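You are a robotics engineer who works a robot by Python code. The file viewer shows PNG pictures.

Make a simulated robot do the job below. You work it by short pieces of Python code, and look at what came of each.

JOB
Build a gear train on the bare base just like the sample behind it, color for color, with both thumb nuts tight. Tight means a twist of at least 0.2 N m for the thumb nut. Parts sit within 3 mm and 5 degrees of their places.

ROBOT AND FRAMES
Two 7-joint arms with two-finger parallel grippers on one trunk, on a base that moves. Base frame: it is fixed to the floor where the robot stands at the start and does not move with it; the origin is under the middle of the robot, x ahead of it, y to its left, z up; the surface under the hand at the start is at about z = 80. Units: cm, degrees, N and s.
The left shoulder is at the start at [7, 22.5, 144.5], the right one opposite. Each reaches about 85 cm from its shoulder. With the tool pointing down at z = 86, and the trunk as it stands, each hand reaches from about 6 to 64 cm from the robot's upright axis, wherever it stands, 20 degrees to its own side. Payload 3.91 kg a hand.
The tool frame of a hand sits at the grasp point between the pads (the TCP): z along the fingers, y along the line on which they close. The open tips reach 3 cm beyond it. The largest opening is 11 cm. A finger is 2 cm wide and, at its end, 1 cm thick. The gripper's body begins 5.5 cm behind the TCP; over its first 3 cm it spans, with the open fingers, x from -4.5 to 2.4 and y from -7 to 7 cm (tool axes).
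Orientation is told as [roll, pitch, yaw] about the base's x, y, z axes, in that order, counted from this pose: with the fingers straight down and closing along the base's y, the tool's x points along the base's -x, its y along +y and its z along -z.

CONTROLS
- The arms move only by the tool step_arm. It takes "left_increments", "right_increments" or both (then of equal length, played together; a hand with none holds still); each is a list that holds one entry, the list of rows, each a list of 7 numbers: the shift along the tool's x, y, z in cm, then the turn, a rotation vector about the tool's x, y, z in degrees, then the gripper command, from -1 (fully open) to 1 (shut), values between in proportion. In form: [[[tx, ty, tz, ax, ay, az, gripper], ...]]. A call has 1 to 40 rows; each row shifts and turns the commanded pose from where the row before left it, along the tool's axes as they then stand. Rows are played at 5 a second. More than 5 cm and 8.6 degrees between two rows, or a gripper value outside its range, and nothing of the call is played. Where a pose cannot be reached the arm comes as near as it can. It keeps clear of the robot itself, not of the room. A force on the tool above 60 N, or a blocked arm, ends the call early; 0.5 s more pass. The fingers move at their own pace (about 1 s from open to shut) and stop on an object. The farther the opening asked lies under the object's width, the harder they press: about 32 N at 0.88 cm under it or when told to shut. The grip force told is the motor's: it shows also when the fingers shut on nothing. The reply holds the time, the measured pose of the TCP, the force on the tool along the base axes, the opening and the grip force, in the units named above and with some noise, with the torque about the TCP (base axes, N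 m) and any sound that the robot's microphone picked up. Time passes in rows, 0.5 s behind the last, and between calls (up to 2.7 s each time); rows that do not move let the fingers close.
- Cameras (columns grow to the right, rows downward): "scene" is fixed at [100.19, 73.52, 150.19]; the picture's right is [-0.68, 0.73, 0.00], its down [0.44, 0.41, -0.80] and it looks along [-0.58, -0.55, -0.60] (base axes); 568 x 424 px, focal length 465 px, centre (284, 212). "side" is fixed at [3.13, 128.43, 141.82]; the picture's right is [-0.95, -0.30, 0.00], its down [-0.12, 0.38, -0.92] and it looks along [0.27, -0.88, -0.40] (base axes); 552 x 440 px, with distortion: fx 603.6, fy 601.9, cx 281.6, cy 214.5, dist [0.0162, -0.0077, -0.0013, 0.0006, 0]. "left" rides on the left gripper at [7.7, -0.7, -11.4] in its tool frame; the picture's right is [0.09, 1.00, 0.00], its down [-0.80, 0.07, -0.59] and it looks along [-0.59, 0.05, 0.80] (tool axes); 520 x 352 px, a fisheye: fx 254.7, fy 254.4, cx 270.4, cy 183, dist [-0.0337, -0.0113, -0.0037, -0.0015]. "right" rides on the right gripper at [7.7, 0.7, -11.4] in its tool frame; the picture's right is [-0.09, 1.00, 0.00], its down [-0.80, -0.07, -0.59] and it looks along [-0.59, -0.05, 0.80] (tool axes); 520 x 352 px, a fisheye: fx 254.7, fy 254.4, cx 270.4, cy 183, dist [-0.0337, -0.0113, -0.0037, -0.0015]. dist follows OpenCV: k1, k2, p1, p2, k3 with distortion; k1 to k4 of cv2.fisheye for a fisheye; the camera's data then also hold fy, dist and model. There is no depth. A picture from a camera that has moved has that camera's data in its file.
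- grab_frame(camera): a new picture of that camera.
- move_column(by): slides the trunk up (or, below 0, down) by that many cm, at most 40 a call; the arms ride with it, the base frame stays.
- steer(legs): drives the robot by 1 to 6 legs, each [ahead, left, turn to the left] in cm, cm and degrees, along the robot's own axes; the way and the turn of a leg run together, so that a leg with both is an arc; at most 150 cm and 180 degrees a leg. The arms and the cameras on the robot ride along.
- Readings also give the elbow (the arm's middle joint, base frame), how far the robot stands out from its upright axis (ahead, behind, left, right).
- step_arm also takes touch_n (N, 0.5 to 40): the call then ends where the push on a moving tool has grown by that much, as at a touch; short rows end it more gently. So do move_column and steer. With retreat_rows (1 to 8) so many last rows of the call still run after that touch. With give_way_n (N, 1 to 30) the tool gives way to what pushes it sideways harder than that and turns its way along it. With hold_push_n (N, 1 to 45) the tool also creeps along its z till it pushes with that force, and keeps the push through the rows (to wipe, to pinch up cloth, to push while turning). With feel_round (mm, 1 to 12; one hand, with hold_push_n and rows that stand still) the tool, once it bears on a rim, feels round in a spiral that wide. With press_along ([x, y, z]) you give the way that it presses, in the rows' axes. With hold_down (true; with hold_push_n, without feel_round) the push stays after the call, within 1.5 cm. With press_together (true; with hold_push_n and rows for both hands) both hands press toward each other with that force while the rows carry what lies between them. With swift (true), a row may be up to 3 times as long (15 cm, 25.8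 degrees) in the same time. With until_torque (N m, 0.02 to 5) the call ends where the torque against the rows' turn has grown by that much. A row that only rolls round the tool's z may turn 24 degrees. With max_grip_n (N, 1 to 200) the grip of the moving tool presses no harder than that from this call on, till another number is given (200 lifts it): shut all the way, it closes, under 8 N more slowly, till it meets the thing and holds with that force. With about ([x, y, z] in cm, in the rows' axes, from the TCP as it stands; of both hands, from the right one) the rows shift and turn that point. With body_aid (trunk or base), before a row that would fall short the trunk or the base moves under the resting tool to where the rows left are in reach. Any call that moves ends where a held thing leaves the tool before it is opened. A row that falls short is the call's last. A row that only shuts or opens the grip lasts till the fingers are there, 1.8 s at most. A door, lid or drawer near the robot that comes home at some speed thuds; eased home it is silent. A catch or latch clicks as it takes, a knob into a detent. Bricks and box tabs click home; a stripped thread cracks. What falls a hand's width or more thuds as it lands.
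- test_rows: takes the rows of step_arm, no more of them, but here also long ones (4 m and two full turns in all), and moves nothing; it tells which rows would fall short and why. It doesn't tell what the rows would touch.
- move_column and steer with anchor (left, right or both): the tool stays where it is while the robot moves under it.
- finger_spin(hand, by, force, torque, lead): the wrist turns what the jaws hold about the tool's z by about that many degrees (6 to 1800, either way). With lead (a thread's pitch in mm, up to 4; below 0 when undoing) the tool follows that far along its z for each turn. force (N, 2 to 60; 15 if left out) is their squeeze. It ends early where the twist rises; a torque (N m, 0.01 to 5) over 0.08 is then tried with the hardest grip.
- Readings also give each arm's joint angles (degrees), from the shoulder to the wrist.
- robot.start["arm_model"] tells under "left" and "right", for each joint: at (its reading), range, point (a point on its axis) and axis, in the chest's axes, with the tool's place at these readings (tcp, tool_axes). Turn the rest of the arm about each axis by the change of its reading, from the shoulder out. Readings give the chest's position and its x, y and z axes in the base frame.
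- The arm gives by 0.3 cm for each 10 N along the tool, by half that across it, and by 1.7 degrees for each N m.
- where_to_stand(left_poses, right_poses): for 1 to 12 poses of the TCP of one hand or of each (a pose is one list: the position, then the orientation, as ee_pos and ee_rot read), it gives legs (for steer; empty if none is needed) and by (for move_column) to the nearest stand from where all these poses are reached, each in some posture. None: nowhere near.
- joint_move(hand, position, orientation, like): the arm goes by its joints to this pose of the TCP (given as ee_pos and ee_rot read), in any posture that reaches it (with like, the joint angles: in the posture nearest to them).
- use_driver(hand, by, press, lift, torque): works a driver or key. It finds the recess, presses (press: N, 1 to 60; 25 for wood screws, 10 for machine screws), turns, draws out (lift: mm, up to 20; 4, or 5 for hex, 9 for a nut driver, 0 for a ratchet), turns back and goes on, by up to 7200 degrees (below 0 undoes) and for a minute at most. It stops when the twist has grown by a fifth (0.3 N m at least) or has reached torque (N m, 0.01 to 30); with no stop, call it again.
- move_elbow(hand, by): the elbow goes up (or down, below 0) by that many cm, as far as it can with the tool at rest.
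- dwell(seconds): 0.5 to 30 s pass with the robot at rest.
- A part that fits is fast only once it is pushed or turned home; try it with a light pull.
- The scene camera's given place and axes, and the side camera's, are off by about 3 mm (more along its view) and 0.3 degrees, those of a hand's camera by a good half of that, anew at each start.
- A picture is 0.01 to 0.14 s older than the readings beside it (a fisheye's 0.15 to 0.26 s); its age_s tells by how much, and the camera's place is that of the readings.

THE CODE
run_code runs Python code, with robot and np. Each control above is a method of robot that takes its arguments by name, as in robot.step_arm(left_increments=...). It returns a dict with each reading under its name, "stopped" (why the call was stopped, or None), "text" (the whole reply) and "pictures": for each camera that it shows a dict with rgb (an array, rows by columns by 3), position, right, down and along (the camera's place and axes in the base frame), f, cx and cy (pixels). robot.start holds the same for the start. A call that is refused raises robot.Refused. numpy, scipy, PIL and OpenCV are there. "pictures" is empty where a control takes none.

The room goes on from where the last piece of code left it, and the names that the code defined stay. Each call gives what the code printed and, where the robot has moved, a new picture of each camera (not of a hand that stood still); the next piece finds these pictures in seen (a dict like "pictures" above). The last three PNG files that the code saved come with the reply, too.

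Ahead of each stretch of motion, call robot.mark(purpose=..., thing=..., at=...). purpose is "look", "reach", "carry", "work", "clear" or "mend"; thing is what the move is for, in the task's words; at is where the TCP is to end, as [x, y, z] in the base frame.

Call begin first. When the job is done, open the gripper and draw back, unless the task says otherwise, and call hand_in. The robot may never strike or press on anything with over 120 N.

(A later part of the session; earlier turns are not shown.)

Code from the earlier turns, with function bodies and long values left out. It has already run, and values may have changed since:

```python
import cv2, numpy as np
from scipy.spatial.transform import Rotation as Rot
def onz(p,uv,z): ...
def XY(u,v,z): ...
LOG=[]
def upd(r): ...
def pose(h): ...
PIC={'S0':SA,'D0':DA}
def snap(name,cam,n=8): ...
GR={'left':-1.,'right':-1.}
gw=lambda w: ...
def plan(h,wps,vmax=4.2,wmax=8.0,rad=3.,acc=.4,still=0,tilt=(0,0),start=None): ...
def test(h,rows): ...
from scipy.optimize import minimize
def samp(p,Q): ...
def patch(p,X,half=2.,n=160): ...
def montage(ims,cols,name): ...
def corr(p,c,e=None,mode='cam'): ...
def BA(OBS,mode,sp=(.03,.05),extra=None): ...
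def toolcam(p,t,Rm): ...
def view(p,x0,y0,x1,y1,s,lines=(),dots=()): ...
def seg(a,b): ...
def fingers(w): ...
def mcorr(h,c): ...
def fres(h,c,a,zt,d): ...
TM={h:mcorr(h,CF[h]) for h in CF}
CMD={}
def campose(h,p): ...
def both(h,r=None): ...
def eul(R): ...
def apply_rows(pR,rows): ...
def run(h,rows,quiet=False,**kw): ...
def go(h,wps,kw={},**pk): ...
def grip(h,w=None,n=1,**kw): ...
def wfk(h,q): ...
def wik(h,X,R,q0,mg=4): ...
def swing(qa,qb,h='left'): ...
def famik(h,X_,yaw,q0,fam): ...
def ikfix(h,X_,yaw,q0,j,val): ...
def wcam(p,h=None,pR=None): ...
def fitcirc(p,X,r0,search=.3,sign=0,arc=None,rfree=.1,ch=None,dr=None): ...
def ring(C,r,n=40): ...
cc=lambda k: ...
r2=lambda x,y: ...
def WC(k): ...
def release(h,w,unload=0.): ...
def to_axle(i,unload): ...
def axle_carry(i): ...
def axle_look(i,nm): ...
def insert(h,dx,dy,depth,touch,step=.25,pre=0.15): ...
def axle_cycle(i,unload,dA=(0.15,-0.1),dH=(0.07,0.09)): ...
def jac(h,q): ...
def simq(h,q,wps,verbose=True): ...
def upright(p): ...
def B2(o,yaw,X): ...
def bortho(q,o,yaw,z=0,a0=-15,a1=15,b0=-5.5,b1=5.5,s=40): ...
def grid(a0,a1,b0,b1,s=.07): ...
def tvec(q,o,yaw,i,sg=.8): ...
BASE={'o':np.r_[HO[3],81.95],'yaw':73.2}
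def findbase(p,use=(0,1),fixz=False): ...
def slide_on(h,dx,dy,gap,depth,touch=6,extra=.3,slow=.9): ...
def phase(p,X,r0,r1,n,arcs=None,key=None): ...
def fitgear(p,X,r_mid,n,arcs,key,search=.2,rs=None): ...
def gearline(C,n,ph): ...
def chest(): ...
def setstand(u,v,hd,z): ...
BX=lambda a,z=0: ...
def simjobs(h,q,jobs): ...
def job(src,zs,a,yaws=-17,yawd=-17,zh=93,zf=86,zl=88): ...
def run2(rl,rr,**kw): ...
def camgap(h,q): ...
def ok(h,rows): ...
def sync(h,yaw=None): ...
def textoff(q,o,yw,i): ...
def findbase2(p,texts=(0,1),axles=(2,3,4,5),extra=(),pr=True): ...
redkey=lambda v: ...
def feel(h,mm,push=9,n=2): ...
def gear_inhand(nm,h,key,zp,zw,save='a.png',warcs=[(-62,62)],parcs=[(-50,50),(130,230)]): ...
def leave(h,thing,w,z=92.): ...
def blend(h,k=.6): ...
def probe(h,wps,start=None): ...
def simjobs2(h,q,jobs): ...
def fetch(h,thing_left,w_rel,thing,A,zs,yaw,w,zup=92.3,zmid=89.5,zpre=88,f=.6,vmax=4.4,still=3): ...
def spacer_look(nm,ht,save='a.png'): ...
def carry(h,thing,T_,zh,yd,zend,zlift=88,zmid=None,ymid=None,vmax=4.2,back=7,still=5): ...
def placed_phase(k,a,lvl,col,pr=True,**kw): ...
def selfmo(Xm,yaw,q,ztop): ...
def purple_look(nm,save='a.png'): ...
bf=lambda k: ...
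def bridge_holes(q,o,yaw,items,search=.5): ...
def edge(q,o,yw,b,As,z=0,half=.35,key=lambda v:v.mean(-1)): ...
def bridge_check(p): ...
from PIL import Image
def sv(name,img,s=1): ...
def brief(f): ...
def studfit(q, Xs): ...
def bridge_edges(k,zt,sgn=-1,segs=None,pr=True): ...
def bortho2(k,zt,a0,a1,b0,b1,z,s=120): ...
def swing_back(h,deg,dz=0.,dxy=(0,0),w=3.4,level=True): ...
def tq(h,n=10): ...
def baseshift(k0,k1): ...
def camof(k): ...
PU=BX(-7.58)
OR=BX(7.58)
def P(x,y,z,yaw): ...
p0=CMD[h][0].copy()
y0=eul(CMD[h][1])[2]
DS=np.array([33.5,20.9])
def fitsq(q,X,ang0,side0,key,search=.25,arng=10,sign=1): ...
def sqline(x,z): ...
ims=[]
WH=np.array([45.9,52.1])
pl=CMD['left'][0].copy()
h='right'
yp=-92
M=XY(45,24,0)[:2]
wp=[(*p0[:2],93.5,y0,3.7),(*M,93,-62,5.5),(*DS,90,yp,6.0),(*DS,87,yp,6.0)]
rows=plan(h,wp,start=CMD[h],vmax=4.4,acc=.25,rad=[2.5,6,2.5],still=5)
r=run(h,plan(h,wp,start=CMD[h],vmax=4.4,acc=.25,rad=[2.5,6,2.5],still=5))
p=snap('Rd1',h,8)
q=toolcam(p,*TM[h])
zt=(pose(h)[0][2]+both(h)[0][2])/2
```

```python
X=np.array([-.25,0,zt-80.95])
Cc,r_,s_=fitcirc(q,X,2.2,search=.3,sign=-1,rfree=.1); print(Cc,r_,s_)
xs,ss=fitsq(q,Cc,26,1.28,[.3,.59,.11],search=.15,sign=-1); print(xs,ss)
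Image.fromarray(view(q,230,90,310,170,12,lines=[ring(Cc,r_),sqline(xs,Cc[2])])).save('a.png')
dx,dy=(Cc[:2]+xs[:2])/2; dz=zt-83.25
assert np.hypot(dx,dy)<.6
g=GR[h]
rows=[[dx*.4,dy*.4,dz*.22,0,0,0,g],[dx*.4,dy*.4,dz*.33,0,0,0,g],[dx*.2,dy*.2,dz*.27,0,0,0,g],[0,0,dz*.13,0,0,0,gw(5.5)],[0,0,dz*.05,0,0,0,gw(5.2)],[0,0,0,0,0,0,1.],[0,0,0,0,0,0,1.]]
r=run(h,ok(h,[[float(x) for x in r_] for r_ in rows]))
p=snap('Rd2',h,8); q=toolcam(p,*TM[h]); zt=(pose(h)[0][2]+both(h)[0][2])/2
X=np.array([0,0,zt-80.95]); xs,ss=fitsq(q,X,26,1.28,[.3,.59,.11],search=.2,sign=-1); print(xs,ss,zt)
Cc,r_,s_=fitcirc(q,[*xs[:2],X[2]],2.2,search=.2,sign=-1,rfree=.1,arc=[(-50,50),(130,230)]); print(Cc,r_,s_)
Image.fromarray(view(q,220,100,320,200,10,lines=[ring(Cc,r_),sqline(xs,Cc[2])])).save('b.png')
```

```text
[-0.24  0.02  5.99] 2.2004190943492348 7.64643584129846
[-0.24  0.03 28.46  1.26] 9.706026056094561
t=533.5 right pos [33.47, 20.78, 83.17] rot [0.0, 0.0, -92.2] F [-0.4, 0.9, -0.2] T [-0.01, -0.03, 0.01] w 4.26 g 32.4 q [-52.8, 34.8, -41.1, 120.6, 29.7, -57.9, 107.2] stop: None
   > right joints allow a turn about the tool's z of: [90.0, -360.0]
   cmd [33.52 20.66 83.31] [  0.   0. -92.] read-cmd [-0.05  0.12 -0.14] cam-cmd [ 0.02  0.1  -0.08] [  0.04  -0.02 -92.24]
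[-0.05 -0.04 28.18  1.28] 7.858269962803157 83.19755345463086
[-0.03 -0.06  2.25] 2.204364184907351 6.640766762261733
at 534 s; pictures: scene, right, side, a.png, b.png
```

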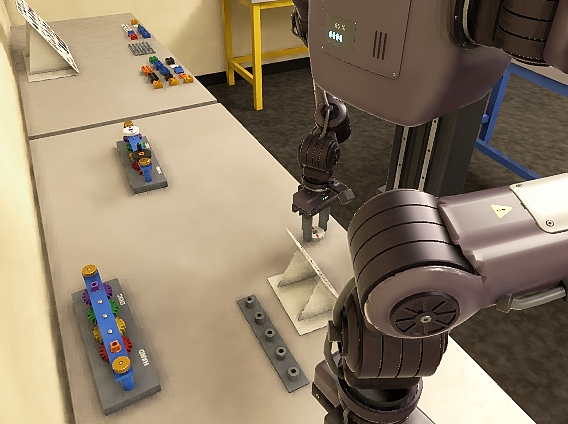

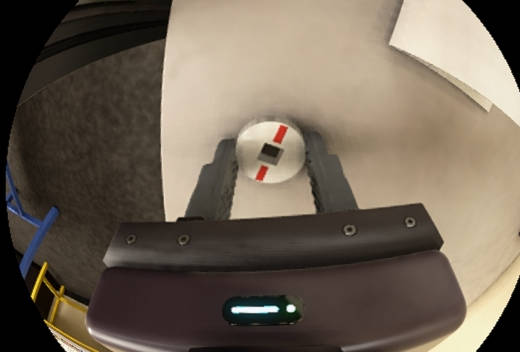

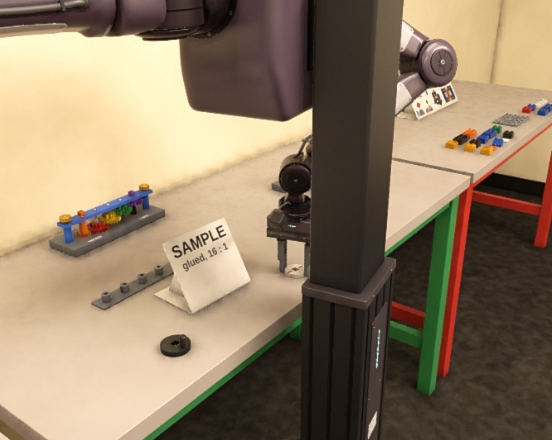

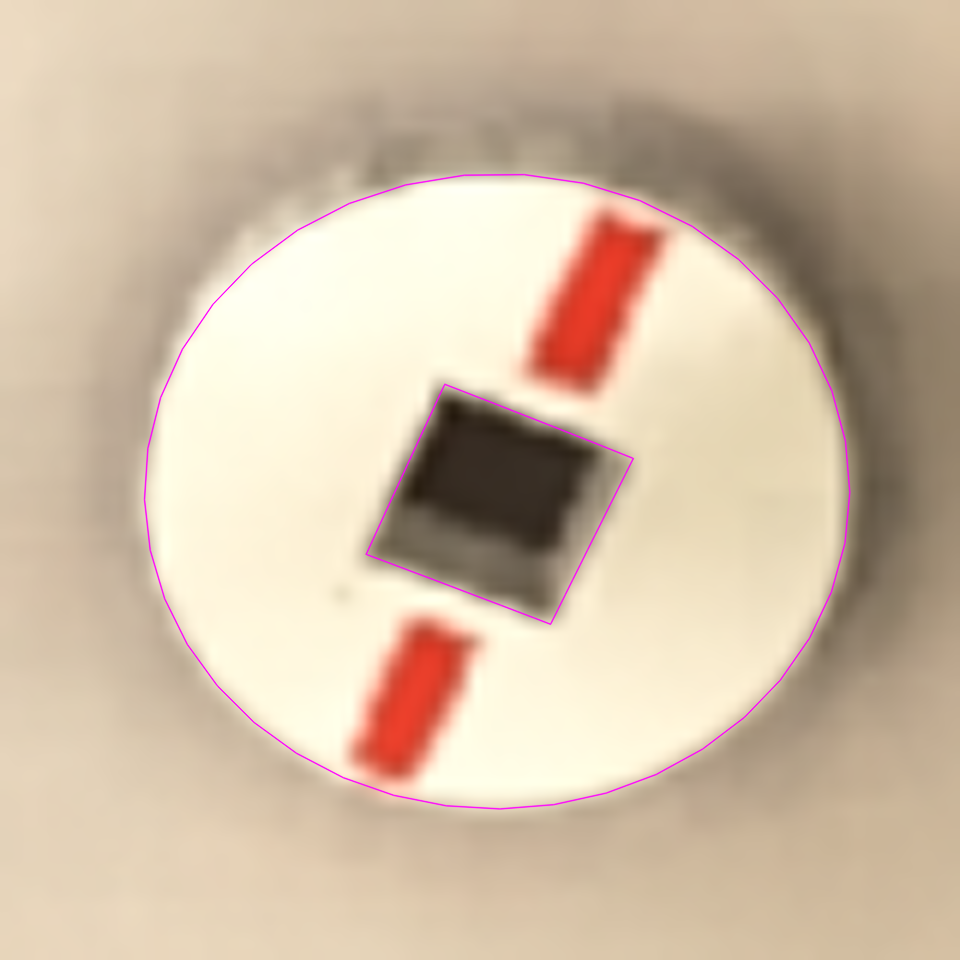

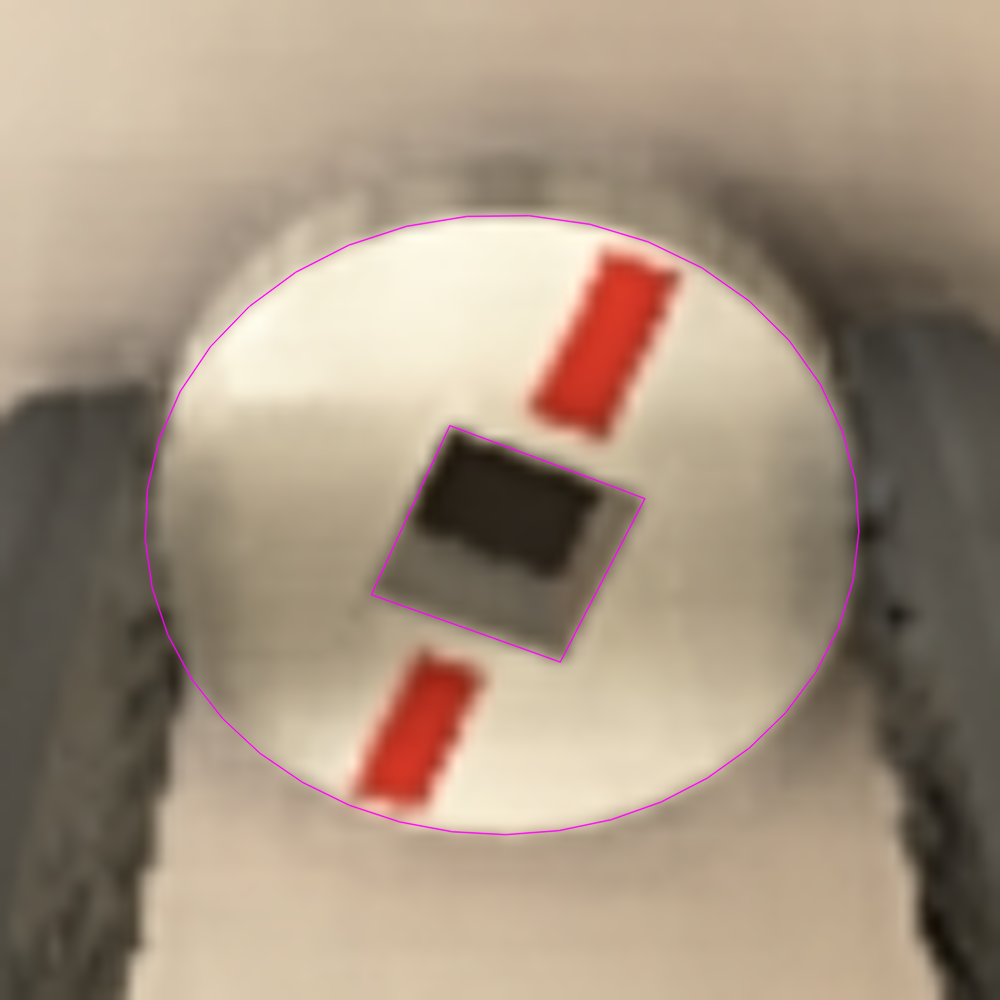

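```python
def marks(q,Cz):
    g=np.arange(-2.2,2.2,.02); Xx,Yy=np.meshgrid(g,g); v=samp(q,np.stack([Cz[0]+Xx,Cz[1]+Yy,np.full_like(Xx,Cz[2])],-1)); w=np.clip((v[...,0]-v[...,1])/(v[...,0]+1)-.25,0,None)*(np.hypot(Xx,Yy)<2.15)
    c=[np.array([(w*m*Xx).sum(),(w*m*Yy).sum()])/(w*m).sum() for m in (Xx>0,Xx<0)]; d=c[0]-c[1]
    return np.degrees(np.arctan2(d[1],d[0])),Cz[:2]+(c[0]+c[1])/2
print(marks(q,Cc))
DISC=dict(off=(Cc[:2]+xs[:2])/2,ang=(marks(q,Cc)[0]*2+xs[2])/3,below=zt-80,top=zt-80.95); print(DISC)
yd=72.4-180+DISC['ang']; print(yd)
blend(h,.6); G=CMD[h][0].copy()
wp=[(*G[:2],90.5,-92),(*XY(45,26,0)[:2],93.5,-88),(*(PU[:2]-np.array([.942,-.335])*7),93,yd),(*PU[:2],92.0,yd)]
rows=ok(h,plan(h,wp,start=CMD[h],rad=[3,6,3],vmax=4.2,acc=.25,still=6))
robot.mark(purpose='carry',thing='white disc',at=[*PU[:2].tolist(),90.2])
r=run(h,rows)
p=snap('Rd3',h,10); q=toolcam(p,*TM[h])
Image.fromarray(view(q,190,40,370,220,5)).save('a.png')
```

```text
(np.float64(27.786152874151142), array([-0.06, -0.04]))
{'off': array([-0.04, -0.05]), 'ang': np.float64(27.917480957312133), 'below': np.float64(3.1975534546308637), 'top': np.float64(2.247553454630861)}
-79.68251904268786
t=538.2 right pos [79.63, 6.59, 92.02] rot [0.0, -0.2, -79.4] F [-0.2, -0.5, -0.7] T [-0.01, 0.0, 0.01] w 4.26 g 31.7 q [16.7, -0.1, -3.1, 79.3, 6.8, -95.7, 66.4] stop: None
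   > right joints allow a turn about the tool's z of: [170.0, -80.0]
   cmd [79.72  6.54 92.  ] [  0.     0.   -79.68] read-cmd [-0.09  0.05  0.02] cam-cmd [-0.06 -0.14  0.01] [  0.07  -0.18 -79.51]
at 538 s; pictures: scene, right, side, a.png
```

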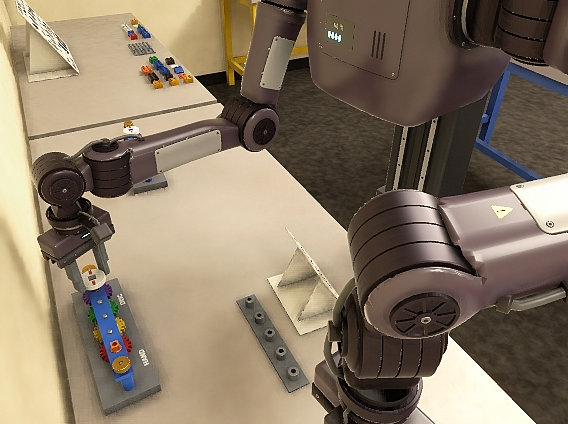

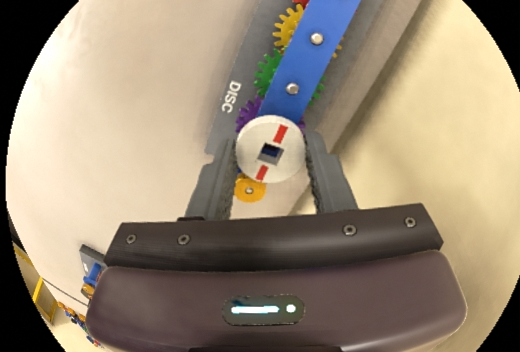

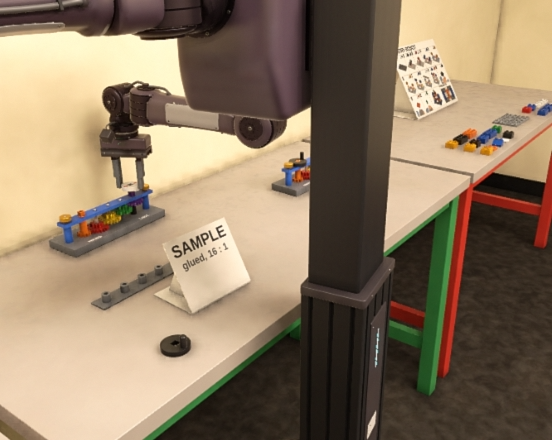

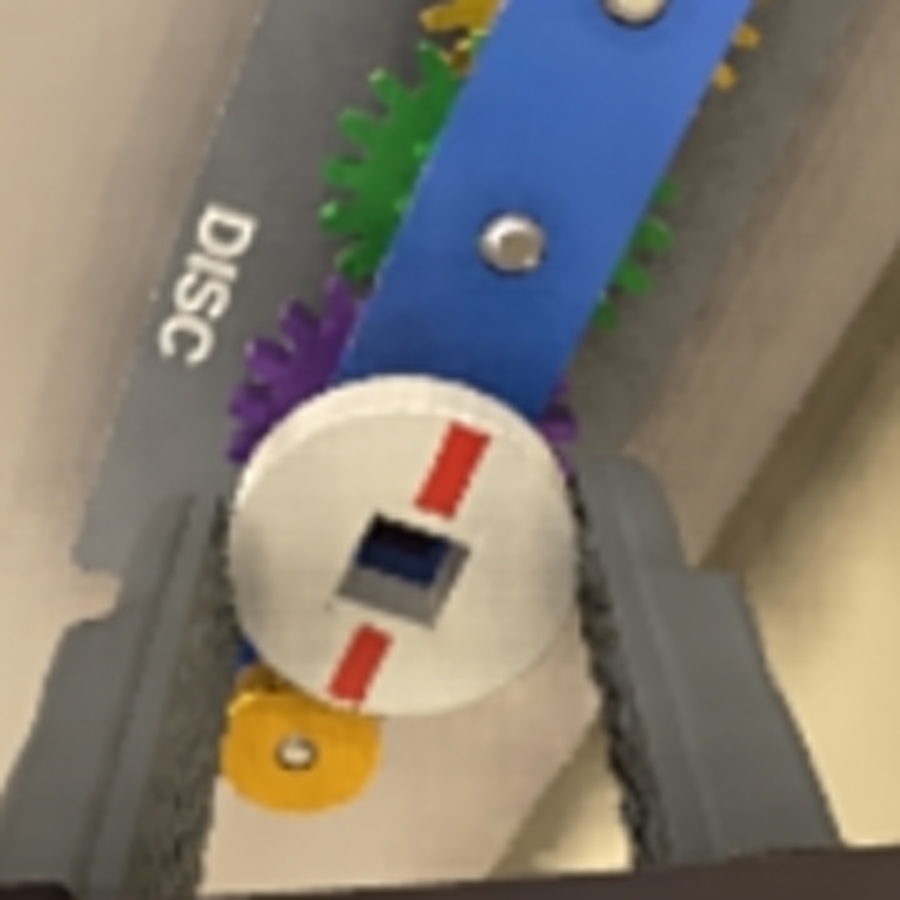

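```python
AXT=lambda a:(f'ax{a}',[a,0,4.95],.40,dict(sign=-1,rfree=.05))
EX_N2=('nut2',[-11.8,0,6.4],.32,dict(ch=[1,0,-1],rfree=.04))
EX_N1=('nut1',[11.8,0,6.4],.32,dict(ch=[1,0,-1],rfree=.04))
def locate(k,extra,a,zsq=6.05,seesq=None,texts=(0,1)):
    p=PIC[k]; o,yw,qu,Rm=findbase2(p,texts=texts,axles=(),extra=extra); X=B2(o,yw,[a,0,zsq])[0]
    if seesq is not None:
        Cb,rb,sb=fitcirc(qu,X,.40,search=.25,sign=1,rfree=.03); ab=Rot.from_euler('z',-yw,degrees=True).apply(Cb-o); print(k,'square bore at a,b',ab[:2],rb)
    return o,yw,qu,Rm
_=locate('Rn11',[AXT(-3.79),AXT(0),EX_N2],-7.58,seesq=1)
_=locate('Rm9',[AXT(-3.79),AXT(0),EX_N2],-7.58,seesq=1)
_=locate('Rm8',[AXT(-3.79),AXT(0),EX_N2],-7.58,seesq=1)
o,yw,qu,Rm=locate('Rd3',[AXT(-3.79),AXT(0),EX_N2],-7.58)
Xs=Rm.T@B2(o,yw,[-7.58,0,6.05])[0]; print('square in tool',Xs,'row angle in tool',eul(Rm)[2]+180-yw)
q=toolcam(PIC['Rd3'],*TM[h]); xs2,ss=fitsq(q,[0,0,DISC['top']],28,1.28,[.3,.59,.11],search=.2,sign=-1); print(xs2,marks(q,np.array([*xs2[:2],DISC['top']])))
```

```text
base world [81.97 13.66 82.15] yaw 72.75 [('text1', [0.0, 0.4]), ('ax-3.79', [0.1, -0.6]), ('ax0', [-0.6, -0.2]), ('nut2', [0.1, 0.0])]
Rn11 square bore at a,b [-7.58  0.02] 0.40893168243202516
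   base world [81.91 13.71 82.15] yaw 72.95 [('text0', [-0.2, 0.4]), ('text1', [-0.3, 0.0]), ('ax-3.79', [0.3, -1.1]), ('ax0', [0.1, -1.0]), ('nut2', [0.5, 0.7])]
Rm9 square bore at a,b [-7.6   0.01] 0.3933897701648885
   base world [81.88 13.65 82.27] yaw 72.93 [('text0', [-0.2, 0.2]), ('text1', [-0.5, 0.0]), ('ax-3.79', [0.2, -0.9]), ('ax0', [0.2, -1.0]), ('nut2', [0.5, 0.7])]
Rm8 square bore at a,b [-7.6   0.02] 0.3887421755951369
   base world [81.86 13.66 81.95] yaw 72.91 [('text1', [0.5, 0.4]), ('ax-3.79', [-0.2, -0.6]), ('ax0', [-0.1, -0.3]), ('nut2', [-0.1, 0.2])]
square in tool [-0.06 -0.03  4.01] row angle in tool 27.635489888859
[-0.03 -0.03 27.35  1.28] (np.float64(27.257149312829792), array([-0.06, -0.06]))
at 538 s; pictures: none, as the robot has not moved
```

```python
robot.mark(purpose='carry',thing='white disc',at=[*PU[:2].tolist(),90.2])
g=GR[h]
rows=[[-.01,.01,.25,0,0,.6,g],[0,0,.25,0,0,0,g]]+[[0,0,.15,0,0,0,g]]*11
r=run(h,rows,touch_n=5)
zt=(pose(h)[0][2]+both(h)[0][2])/2; print('disc bottom',zt-DISC['below'])
p=snap('Rd4',h,8); q=toolcam(p,*TM[h])
o,yw,qu,Rm=locate('Rd4',[AXT(-3.79),AXT(0)],-7.58)
Xs=Rm.T@B2(o,yw,[-7.58,0,6.05])[0]; print('square in tool',Xs,'row angle in tool',eul(Rm)[2]+180-yw)
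Image.fromarray(view(q,190,40,370,220,5)).save('a.png')
```

```text
t=541.7 right pos [79.75, 6.55, 90.21] rot [-0.1, -0.2, -80.0] F [1.0, 0.8, -0.1] T [0.0, 0.0, -0.02] w 4.26 g 31.6 q [16.8, -0.4, -3.0, 76.2, 7.2, -92.8, 66.5] stop: stopped in row 13 (right hand): the force on the tool changed by as much as was asked; the commanded pose now lies on the row's line, as far along as the tool got
   > right joints allow a turn about the tool's z of: [180.0, -340.0]
   > stopped in row 13 (right hand): the force on the tool changed by as much as was asked; the commanded pose now lies on the row's line, as far along as the tool got
   cmd [79.73  6.53 89.85] [  0.     0.   -80.28] read-cmd [0.02 0.02 0.36] cam-cmd [ 0.11 -0.08  0.36] [  0.07  -0.32 -80.06]
disc bottom 87.0102666733775
   base world [81.89 13.75 82.1 ] yaw 72.9 [('text1', [0.3, 0.2]), ('ax-3.79', [-0.0, -0.7]), ('ax0', [-0.3, -0.0])]
square in tool [ 0.04 -0.13  2.06] row angle in tool 27.07132366921887
at 542 s; pictures: scene, right, side, a.png
```

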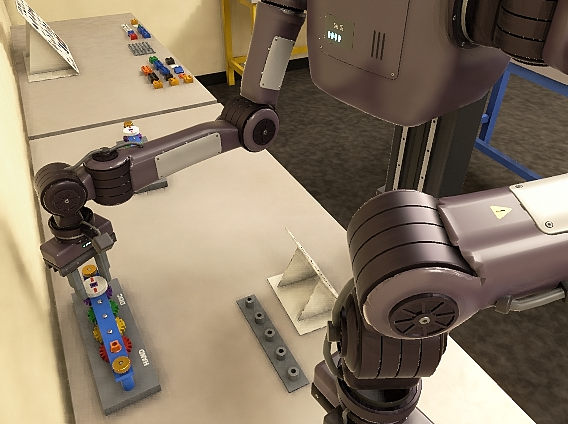

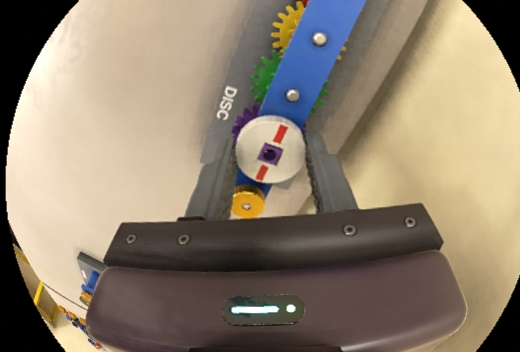

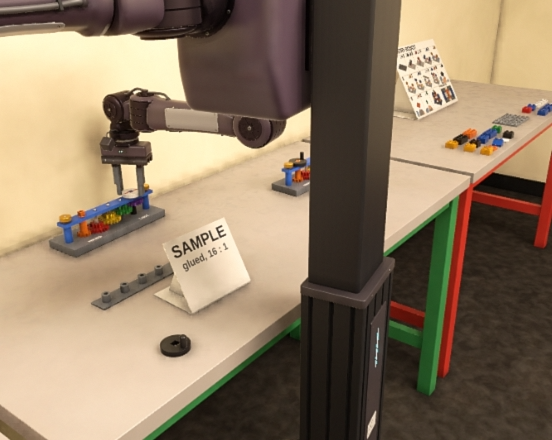

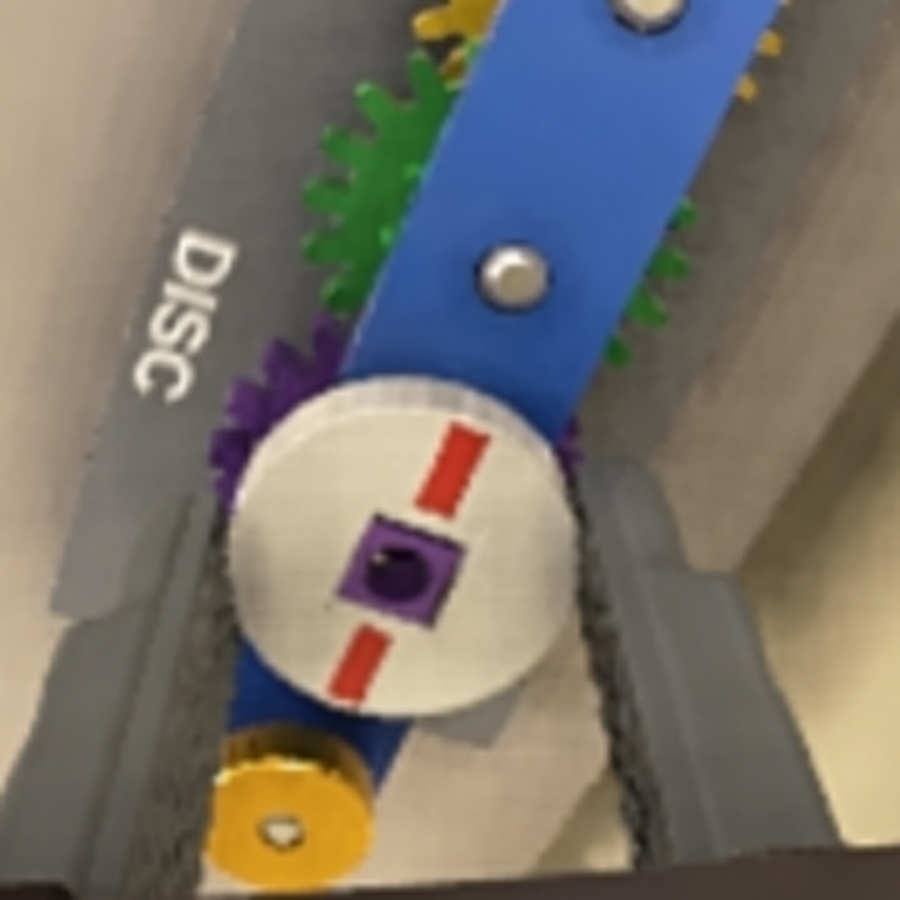

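```python
sync(h); p0=CMD[h][0].copy(); y0=eul(CMD[h][1])[2]
PK=np.array([68,-8,99.])
wp=[(*p0[:2],94.5,y0,5.5),(*PK,y0+3,5.5)]
ok(h,plan(h,wp,start=CMD[h],vmax=4.2,acc=.25,rad=3))
robot.mark(purpose='clear',thing='white disc',at=PK.tolist())
release(h,5.5)
r=run(h,plan(h,wp,start=CMD[h],vmax=4.2,acc=.25,rad=3))
sync('left')
for yw_ in (-55,-50,-145,-160,-175):
    wp=[(*XY(36,72.5,0)[:2],92,yw_*.75),(*WH,88,yw_),(*WH,83.2,yw_)]
    a=probe('left',wp); b=''
    if a=='OK':
        b=probe('left',wp+[(*WH,87,yw_),(*XY(40,67,0)[:2],93,yw_+15),(*XY(58,60,0)[:2],95,yw_+55),(*OR[:2],93,yw_+81),(*OR[:2],90,yw_+81)])
    print('L',yw_,a,'|',b)
```

```text
t=545.2 right pos [67.81, -7.97, 98.84] rot [0.1, 0.5, -77.5] F [-0.6, -0.3, 0.1] T [0.02, 0.02, 0.04] w 5.45 g 0.0 q [6.2, 2.8, 21.4, 102.4, 2.8, -109.3, 43.9] stop: None
   > right joints allow a turn about the tool's z of: [160.0, -20.0]
   cmd [68. -8. 99.] [  0.     0.   -77.03] read-cmd [-0.19  0.03 -0.16] cam-cmd [-0.14 -0.03 -0.07] [  0.05   0.44 -77.49]
L -55 OK | row 21 (row 21: the arm would meet the robot's body; short by 2.5 cm and 2.0 degrees; another posture of the a
L -50 OK | row 21 (row 21: the arm would meet the robot's body; short by 2.4 cm and 2.0 degrees; the last pose is in reac
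L -145 OK | row 30 (row 30: the arm would meet the robot's body; short by 2.2 cm and 2.0 degrees; another posture of the a
L -160 OK | row 31 (row 31: the arm would meet the robot's body; short by 2.2 cm and 2.0 degrees; the last pose is in reac
L -175 OK | row 33 (row 33: the arm would meet the robot's body; short by 2.3 cm and 2.0 degrees; the last pose is in reac
at 545 s; pictures: scene, right, side
```

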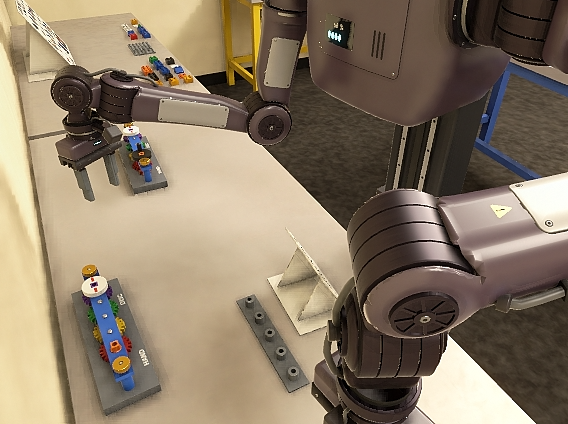

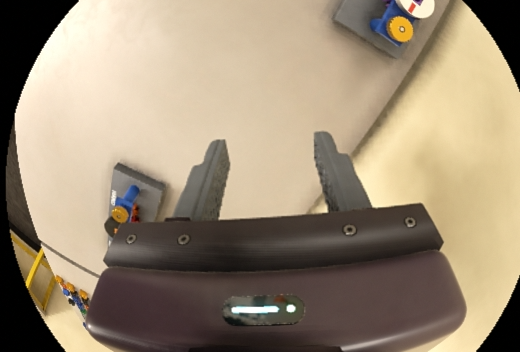

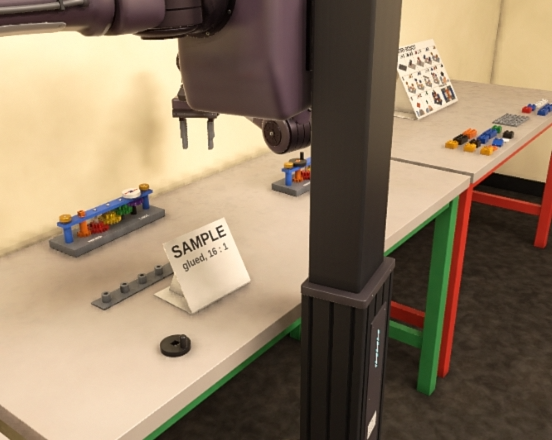

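```python
def probe2(h,wps,vm=4.9):
    rows=plan(h,wps,start=CMD[h],vmax=vm,wmax=8.5,acc=1,rad=2); t=test(h,rows[:40]); P_=CMD[h]; out=[]
    for r_ in rows: P_=apply_rows(P_,[r_]); out.append(P_[0])
    import re
    m=re.search(r'short: row ([\d, ]+)',t)
    if not m: return 'OK %d'%len(rows)
    idx=[int(x) for x in m.group(1).replace(',',' ').split()]
    return f"{len(rows)} rows; {[ (i,np.round(out[i-1],1).tolist()) for i in idx[:4]]} {t[t.find('('):][:200]}"
for yw_ in (-52,-145):
  for mid in [(58,60),(62,66),(66,62),(64,54)]:
    wp=[(*XY(36,72.5,0)[:2],92,yw_*.75),(*WH,88,yw_),(*WH,83.2,yw_),(*WH,87,yw_),(*XY(40,67,0)[:2],92,yw_+15),(*XY(*mid,0)[:2],93,yw_+65),(*OR[:2],92.2,yw_+81),(*OR[:2],90,yw_+81)]
    print(yw_,mid,probe2('left',wp))
for l in LOG:
    if 'left_ee_pos' in l and np.hypot(l['left_ee_pos'][0]-84.1,l['left_ee_pos'][1]-21)<1: print(l['time_s'],l['left_ee_pos'],l['left_ee_rot'][2],l['left_joint angles'],l['robot x, y, heading'],l['chest position'])
```

```text
-52 (58, 60) 22 rows; [(22, [84.1, 21.0, 90.0])] (row 22: the arm would meet the robot's body; short by 2.2 cm and 2.0 degrees; another posture of the arm reaches the last pose; with body_aid the robot looks for a place from which the rows are in re
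-52 (62, 66) 23 rows; [(23, [84.1, 21.0, 90.0])] (row 23: the arm would meet the robot's body; short by 2.3 cm and 1.0 degrees; another posture of the arm reaches the last pose; with body_aid the robot looks for a place from which the rows are in re
-52 (66, 62) 22 rows; [(22, [84.1, 21.0, 90.0])] (row 22: the arm would meet the robot's body; short by 2.6 cm and 2.0 degrees; another posture of the arm reaches the last pose; with body_aid the robot looks for a place from which the rows are in re
-52 (64, 54) 21 rows; [(21, [84.1, 21.0, 90.0])] (row 21: the arm would meet the robot's body; short by 2.2 cm and 3.0 degrees; another posture of the arm reaches the last pose; with body_aid the robot looks for a place from which the rows are in re
-145 (58, 60) 30 rows; [(30, [84.1, 21.0, 90.0])] (row 30: the arm would meet the robot's body; short by 2.0 cm and 1.0 degrees; another posture of the arm reaches the last pose; with body_aid the robot looks for a place from which the rows are in re
-145 (62, 66) 31 rows; [(31, [84.1, 21.0, 90.0])] (row 31: the arm would meet the robot's body; short by 2.3 cm and 1.0 degrees; another posture of the arm reaches the last pose; with body_aid the robot looks for a place from which the rows are in re
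-145 (66, 62) 30 rows; [(30, [84.1, 21.0, 90.0])] (row 30: the arm would meet the robot's body; short by 2.5 cm and 2.0 degrees; another posture of the arm reaches the last pose; with body_aid the robot looks for a place from which the rows are in re
-145 (64, 54) 29 rows; [(29, [84.1, 21.0, 90.0])] (row 29: the arm would meet the robot's body; short by 2.0 cm and 2.0 degrees; another posture of the arm reaches the last pose; with body_aid the robot looks for a place from which the rows are in re
22.2 [84.17, 21.14, 91.22] -17.0 [84.9, 25.1, -112.7, 63.8, -65.4, 6.3, 131.1] [23.21, 19.0, -17.2] [24.05, 19.01, 132.75]
24.6 [84.23, 21.34, 88.65] -17.0 [81.9, 23.8, -113.0, 60.2, -63.3, 5.9, 129.5] [23.21, 19.0, -17.2] [24.05, 19.01, 132.75]
27.4 [84.05, 21.05, 87.16] -16.9 [79.8, 22.3, -113.1, 57.6, -61.8, 5.4, 128.9] [23.21, 19.01, -17.2] [23.76, 18.89, 132.88]
28.6 [84.05, 21.04, 87.16] -16.9 [79.6, 21.9, -113.2, 56.8, -61.9, 5.7, 128.6] [23.21, 19.01, -17.2] [23.61, 19.02, 132.77]
29.4 [84.0, 21.01, 87.11] -16.9 [79.6, 22.5, -112.8, 57.9, -62.0, 5.6, 128.7] [23.22, 19.0, -17.2] [23.89, 18.91, 132.78]
105.4 [84.05, 21.08, 94.65] -17.2 [83.4, 28.6, -102.1, 66.4, -73.1, 0.5, 128.4] [23.21, 19.0, -17.2] [23.93, 18.91, 132.77]
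110.2 [84.22, 21.1, 88.22] -17.2 [77.3, 24.1, -105.3, 57.7, -66.2, 0.6, 125.2] [23.21, 19.0, -17.2] [24.01, 18.87, 133.06]
111.0 [84.1, 21.03, 88.18] -17.2 [77.3, 24.3, -105.2, 58.1, -66.2, 0.5, 125.3] [23.21, 19.0, -17.2] [23.99, 18.87, 133.07]
113.1 [83.83, 21.56, 93.9] -17.2 [82.7, 29.2, -102.6, 66.8, -72.3, 0.2, 128.2] [23.21, 19.0, -17.2] [24.0, 18.88, 133.08]
at 545 s; pictures: scene, side
```

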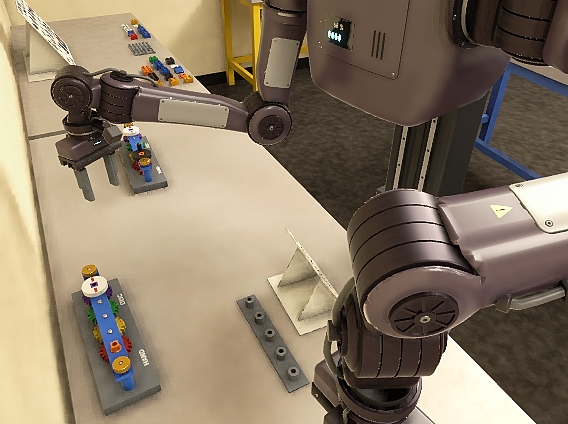

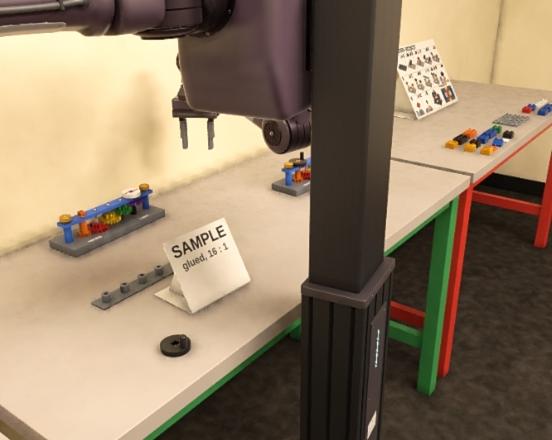

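```python
AXIS=np.array([29.63,36.0])
def emu(wps,turn,shift=(0,0)):
    R2=Rot.from_euler('z',-turn,degrees=True).as_matrix()[:2,:2]
    return [(*(AXIS+R2@(np.array(w[:2])-AXIS-shift)),w[2],w[3]-turn) for w in wps]
for turn,sh in ((-8,(0,0)),(-12,(0,0)),(-16,(0,0)),(-10,tuple(-6*np.array([.335,.942]))),(-6,tuple(-10*np.array([.335,.942])))):
  for yw_ in (-52,-145):
    wp=[(*XY(36,72.5,0)[:2],92,yw_*.75),(*WH,87.5,yw_),(*WH,83.2,yw_),(*WH,86.5,yw_),(*XY(40,68,0)[:2],91,yw_+15),(*XY(60,62,0)[:2],93,yw_+65),(*OR[:2],92.5,yw_+81),(*OR[:2],89.3,yw_+81)]
    print(turn,np.round(sh,1),yw_,probe2('left',emu(wp,turn,sh))[:190])
```

```text
-8 [0 0] -52 OK 23
-8 [0 0] -145 OK 30
-12 [0 0] -52 OK 23
-12 [0 0] -145 OK 29
-16 [0 0] -52 23 rows; [(21, [81.8, 42.3, 92.7]), (22, [84.8, 38.5, 92.6])] (row 21: joint 5, 7 at its end (1 is at the shoulder); short by 4.9 cm and 4.0 degrees; another posture of the arm reaches the l
-16 [0 0] -145 OK 29
-10 [-2.  -5.7] -52 OK 23
-10 [-2.  -5.7] -145 OK 29
-6 [-3.4 -9.4] -52 OK 22
-6 [-3.4 -9.4] -145 OK 30
at 545 s; pictures: scene, side
```

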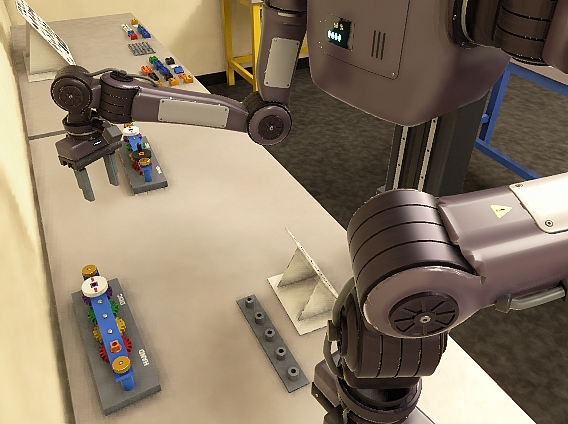

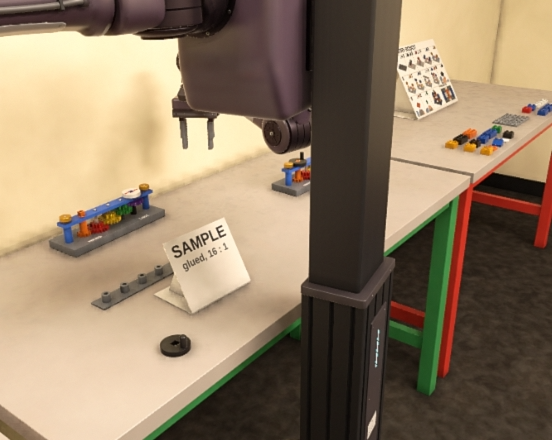

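```python
h='left'
robot.mark(purpose='reach',thing='black hand wheel',at=[45.9,52.1,83.2])
r=upd(robot.steer(legs=[[0,0,-10]])); print(r['robot x, y, heading'],r['stopped'])
print(sync('left'),sync('right'))
yp=-150
wp=[(*XY(36,72.5,0)[:2],92,-118,5.5),(*WH,88.5,yp,6.4),(*WH,87.2,yp,6.4)]
full=wp+[(*WH,83.2,yp),(*WH,86.5,yp),(*XY(40,68,0)[:2],91,yp+15),(*XY(60,62,0)[:2],93,yp+65),(*OR[:2],92.5,yp+81),(*OR[:2],89.3,yp+81)]
t=probe2(h,full); print(t); assert t.startswith('OK')
rows=ok(h,plan(h,wp,start=CMD[h],vmax=4.2,acc=.25,rad=[6,1.2],still=5)); print(len(rows))
r=run(h,rows); print(r['left_elbow'])
p=snap('Lw1',h,10); q=toolcam(p,*TM[h]); zt=(pose(h)[0][2]+both(h)[0][2])/2
Image.fromarray(view(q,190,60,350,220,6,lines=[ring([0,0,zt-81.0],2.5)])).save('a.png')
```

```text
[29.95, 36.6, -19.4] None
(array([ 81.94,  54.34, 102.83]), array([ -0.13,  -0.14, -19.57])) (array([ 59.48, -13.99,  98.84]), array([  0.05,   0.51, -87.48]))
OK 30
25
t=552.6 left pos [46.0, 52.01, 87.09] rot [-0.2, 0.0, -149.9] F [0.5, 0.5, -0.1] T [0.01, 0.01, 0.05] w 6.34 g 0.0 q [42.0, 65.1, -124.0, 130.5, -19.6, -57.8, -9.9] stop: None
   > left joints allow a turn about the tool's z of: [180.0, -200.0]
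   cmd [45.9 52.1 87.2] [   0.    0. -150.] read-cmd [ 0.1  -0.09 -0.11] cam-cmd [-0.17  0.06 -0.09] [  -0.3     0.13 -149.69]
[60.94, 77.32, 126.3]
at 553 s; pictures: scene, right, left, side, a.png
```

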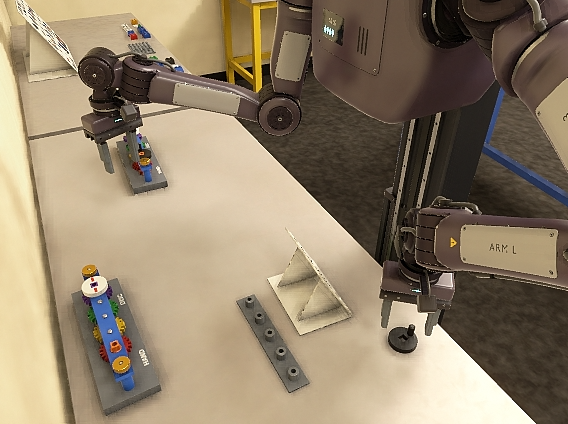

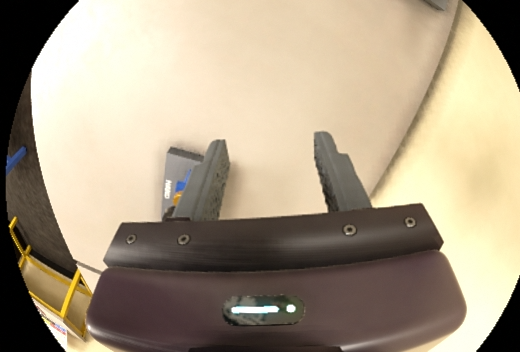

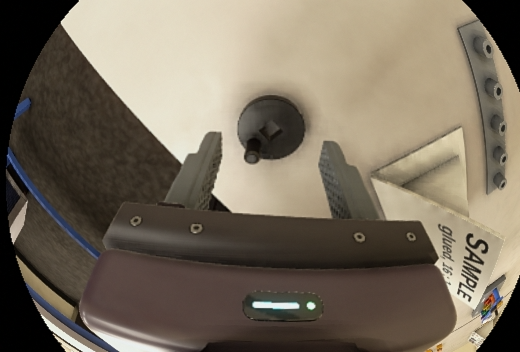

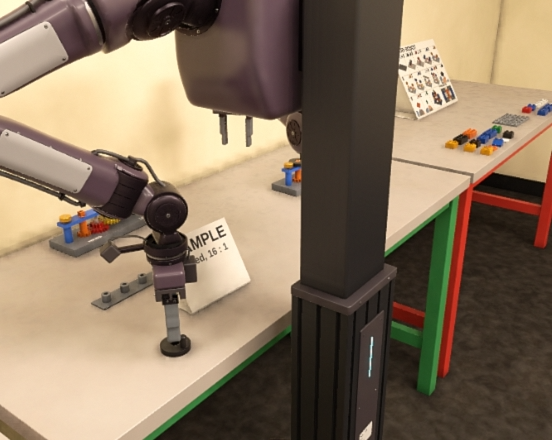

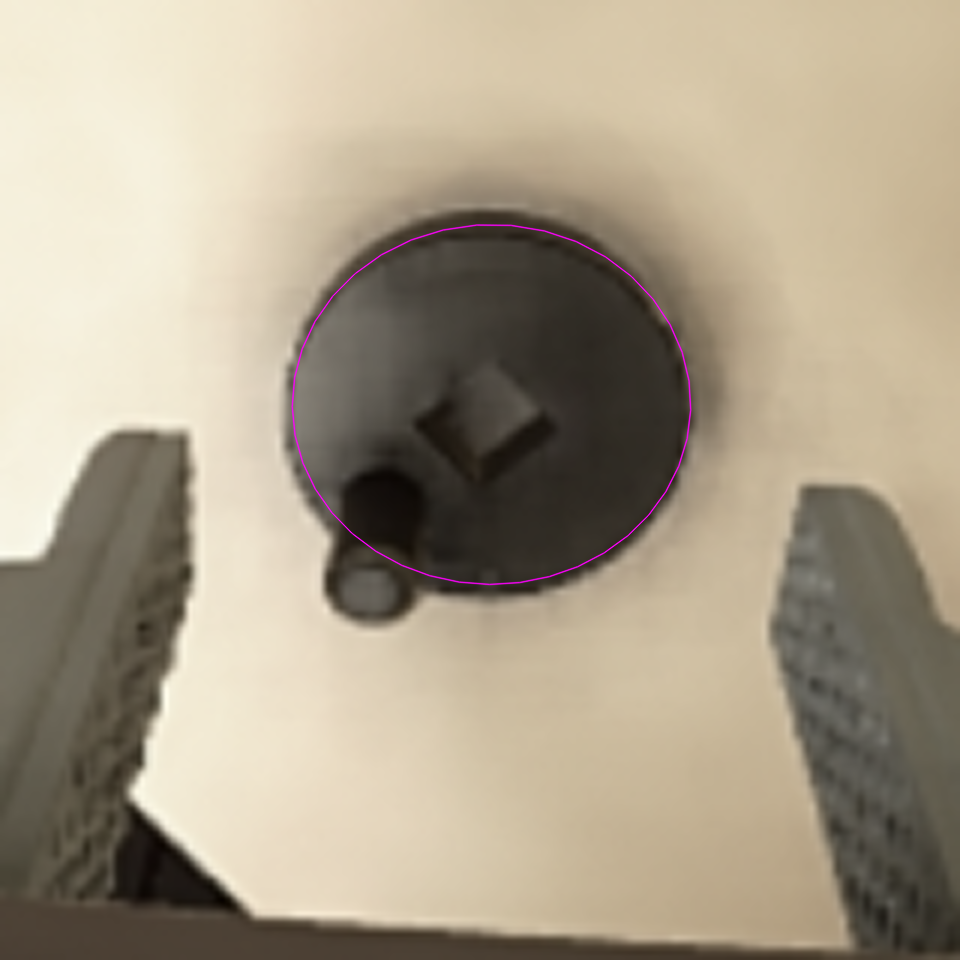

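```python
X=np.array([-.2,0,zt-80.97])
Cc,r_,s_=fitcirc(q,X,2.5,search=.3,sign=1,rfree=.12,arc=[(75,195),(245,285)]); print(Cc,r_,s_)
Ck,rk,sk=fitcirc(q,onz(q,(251.4,157.2),X[2]-2.0),.5,search=.15,sign=1,rfree=.1,arc=[(90,270)]); print(Ck,rk,np.degrees(np.arctan2(*(Ck-Cc)[[1,0]])),np.hypot(*(Ck-Cc)[:2]))
im=view(q,230,90,310,170,12,lines=[ring(Cc,r_),ring(Ck,rk),sqline([*Cc[:2],-142,1.28],Cc[2])]); Image.fromarray(np.clip(im*1.8,0,255).astype(np.uint8)).save('a.png')
dx,dy=Cc[:2]; dz=zt-83.25
assert np.hypot(dx,dy)<.6
g=GR[h]
rows=[[dx*.4,dy*.4,dz*.22,0,0,0,g],[dx*.4,dy*.4,dz*.33,0,0,0,g],[dx*.2,dy*.2,dz*.27,0,0,0,g],[0,0,dz*.13,0,0,0,gw(6.0)],[0,0,dz*.05,0,0,0,gw(5.8)],[0,0,0,0,0,0,1.],[0,0,0,0,0,0,1.]]
r=run(h,ok(h,[[float(x) for x in r_] for r_ in rows]))
p=snap('Lw2',h,12); q=toolcam(p,*TM[h]); zt=(pose(h)[0][2]+both(h)[0][2])/2; print(zt)
X=np.array([0,0,zt-80.97])
im=view(q,220,100,320,200,10,lines=[ring(X,2.5),sqline([0,0,-142,1.28],X[2])]); Image.fromarray(np.clip(im*1.8,0,255).astype(np.uint8)).save('b.png')
```

```text
[-0.16 -0.04  6.13] 2.5774335158157955 8.682816079292726
[-1.48 -1.31  4.13] 0.5532294673327058 -136.2807565007436 1.8309875291325715
t=555.3 left pos [45.85, 52.03, 83.38] rot [-0.1, -0.3, -149.9] F [0.6, 0.4, 2.0] T [-0.03, 0.01, 0.02] w 5.08 g 32.2 q [39.5, 60.2, -125.0, 122.9, -13.8, -54.8, -12.4] stop: None
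   > left joints allow a turn about the tool's z of: [180.0, -320.0]
   cmd [45.74 52.06 83.35] [   0.    0. -150.] read-cmd [ 0.11 -0.03  0.03] cam-cmd [-0.08  0.14 -0.13] [  -0.07   -0.06 -149.77]
83.29671081986473
at 555 s; pictures: scene, left, side, a.png, b.png
```

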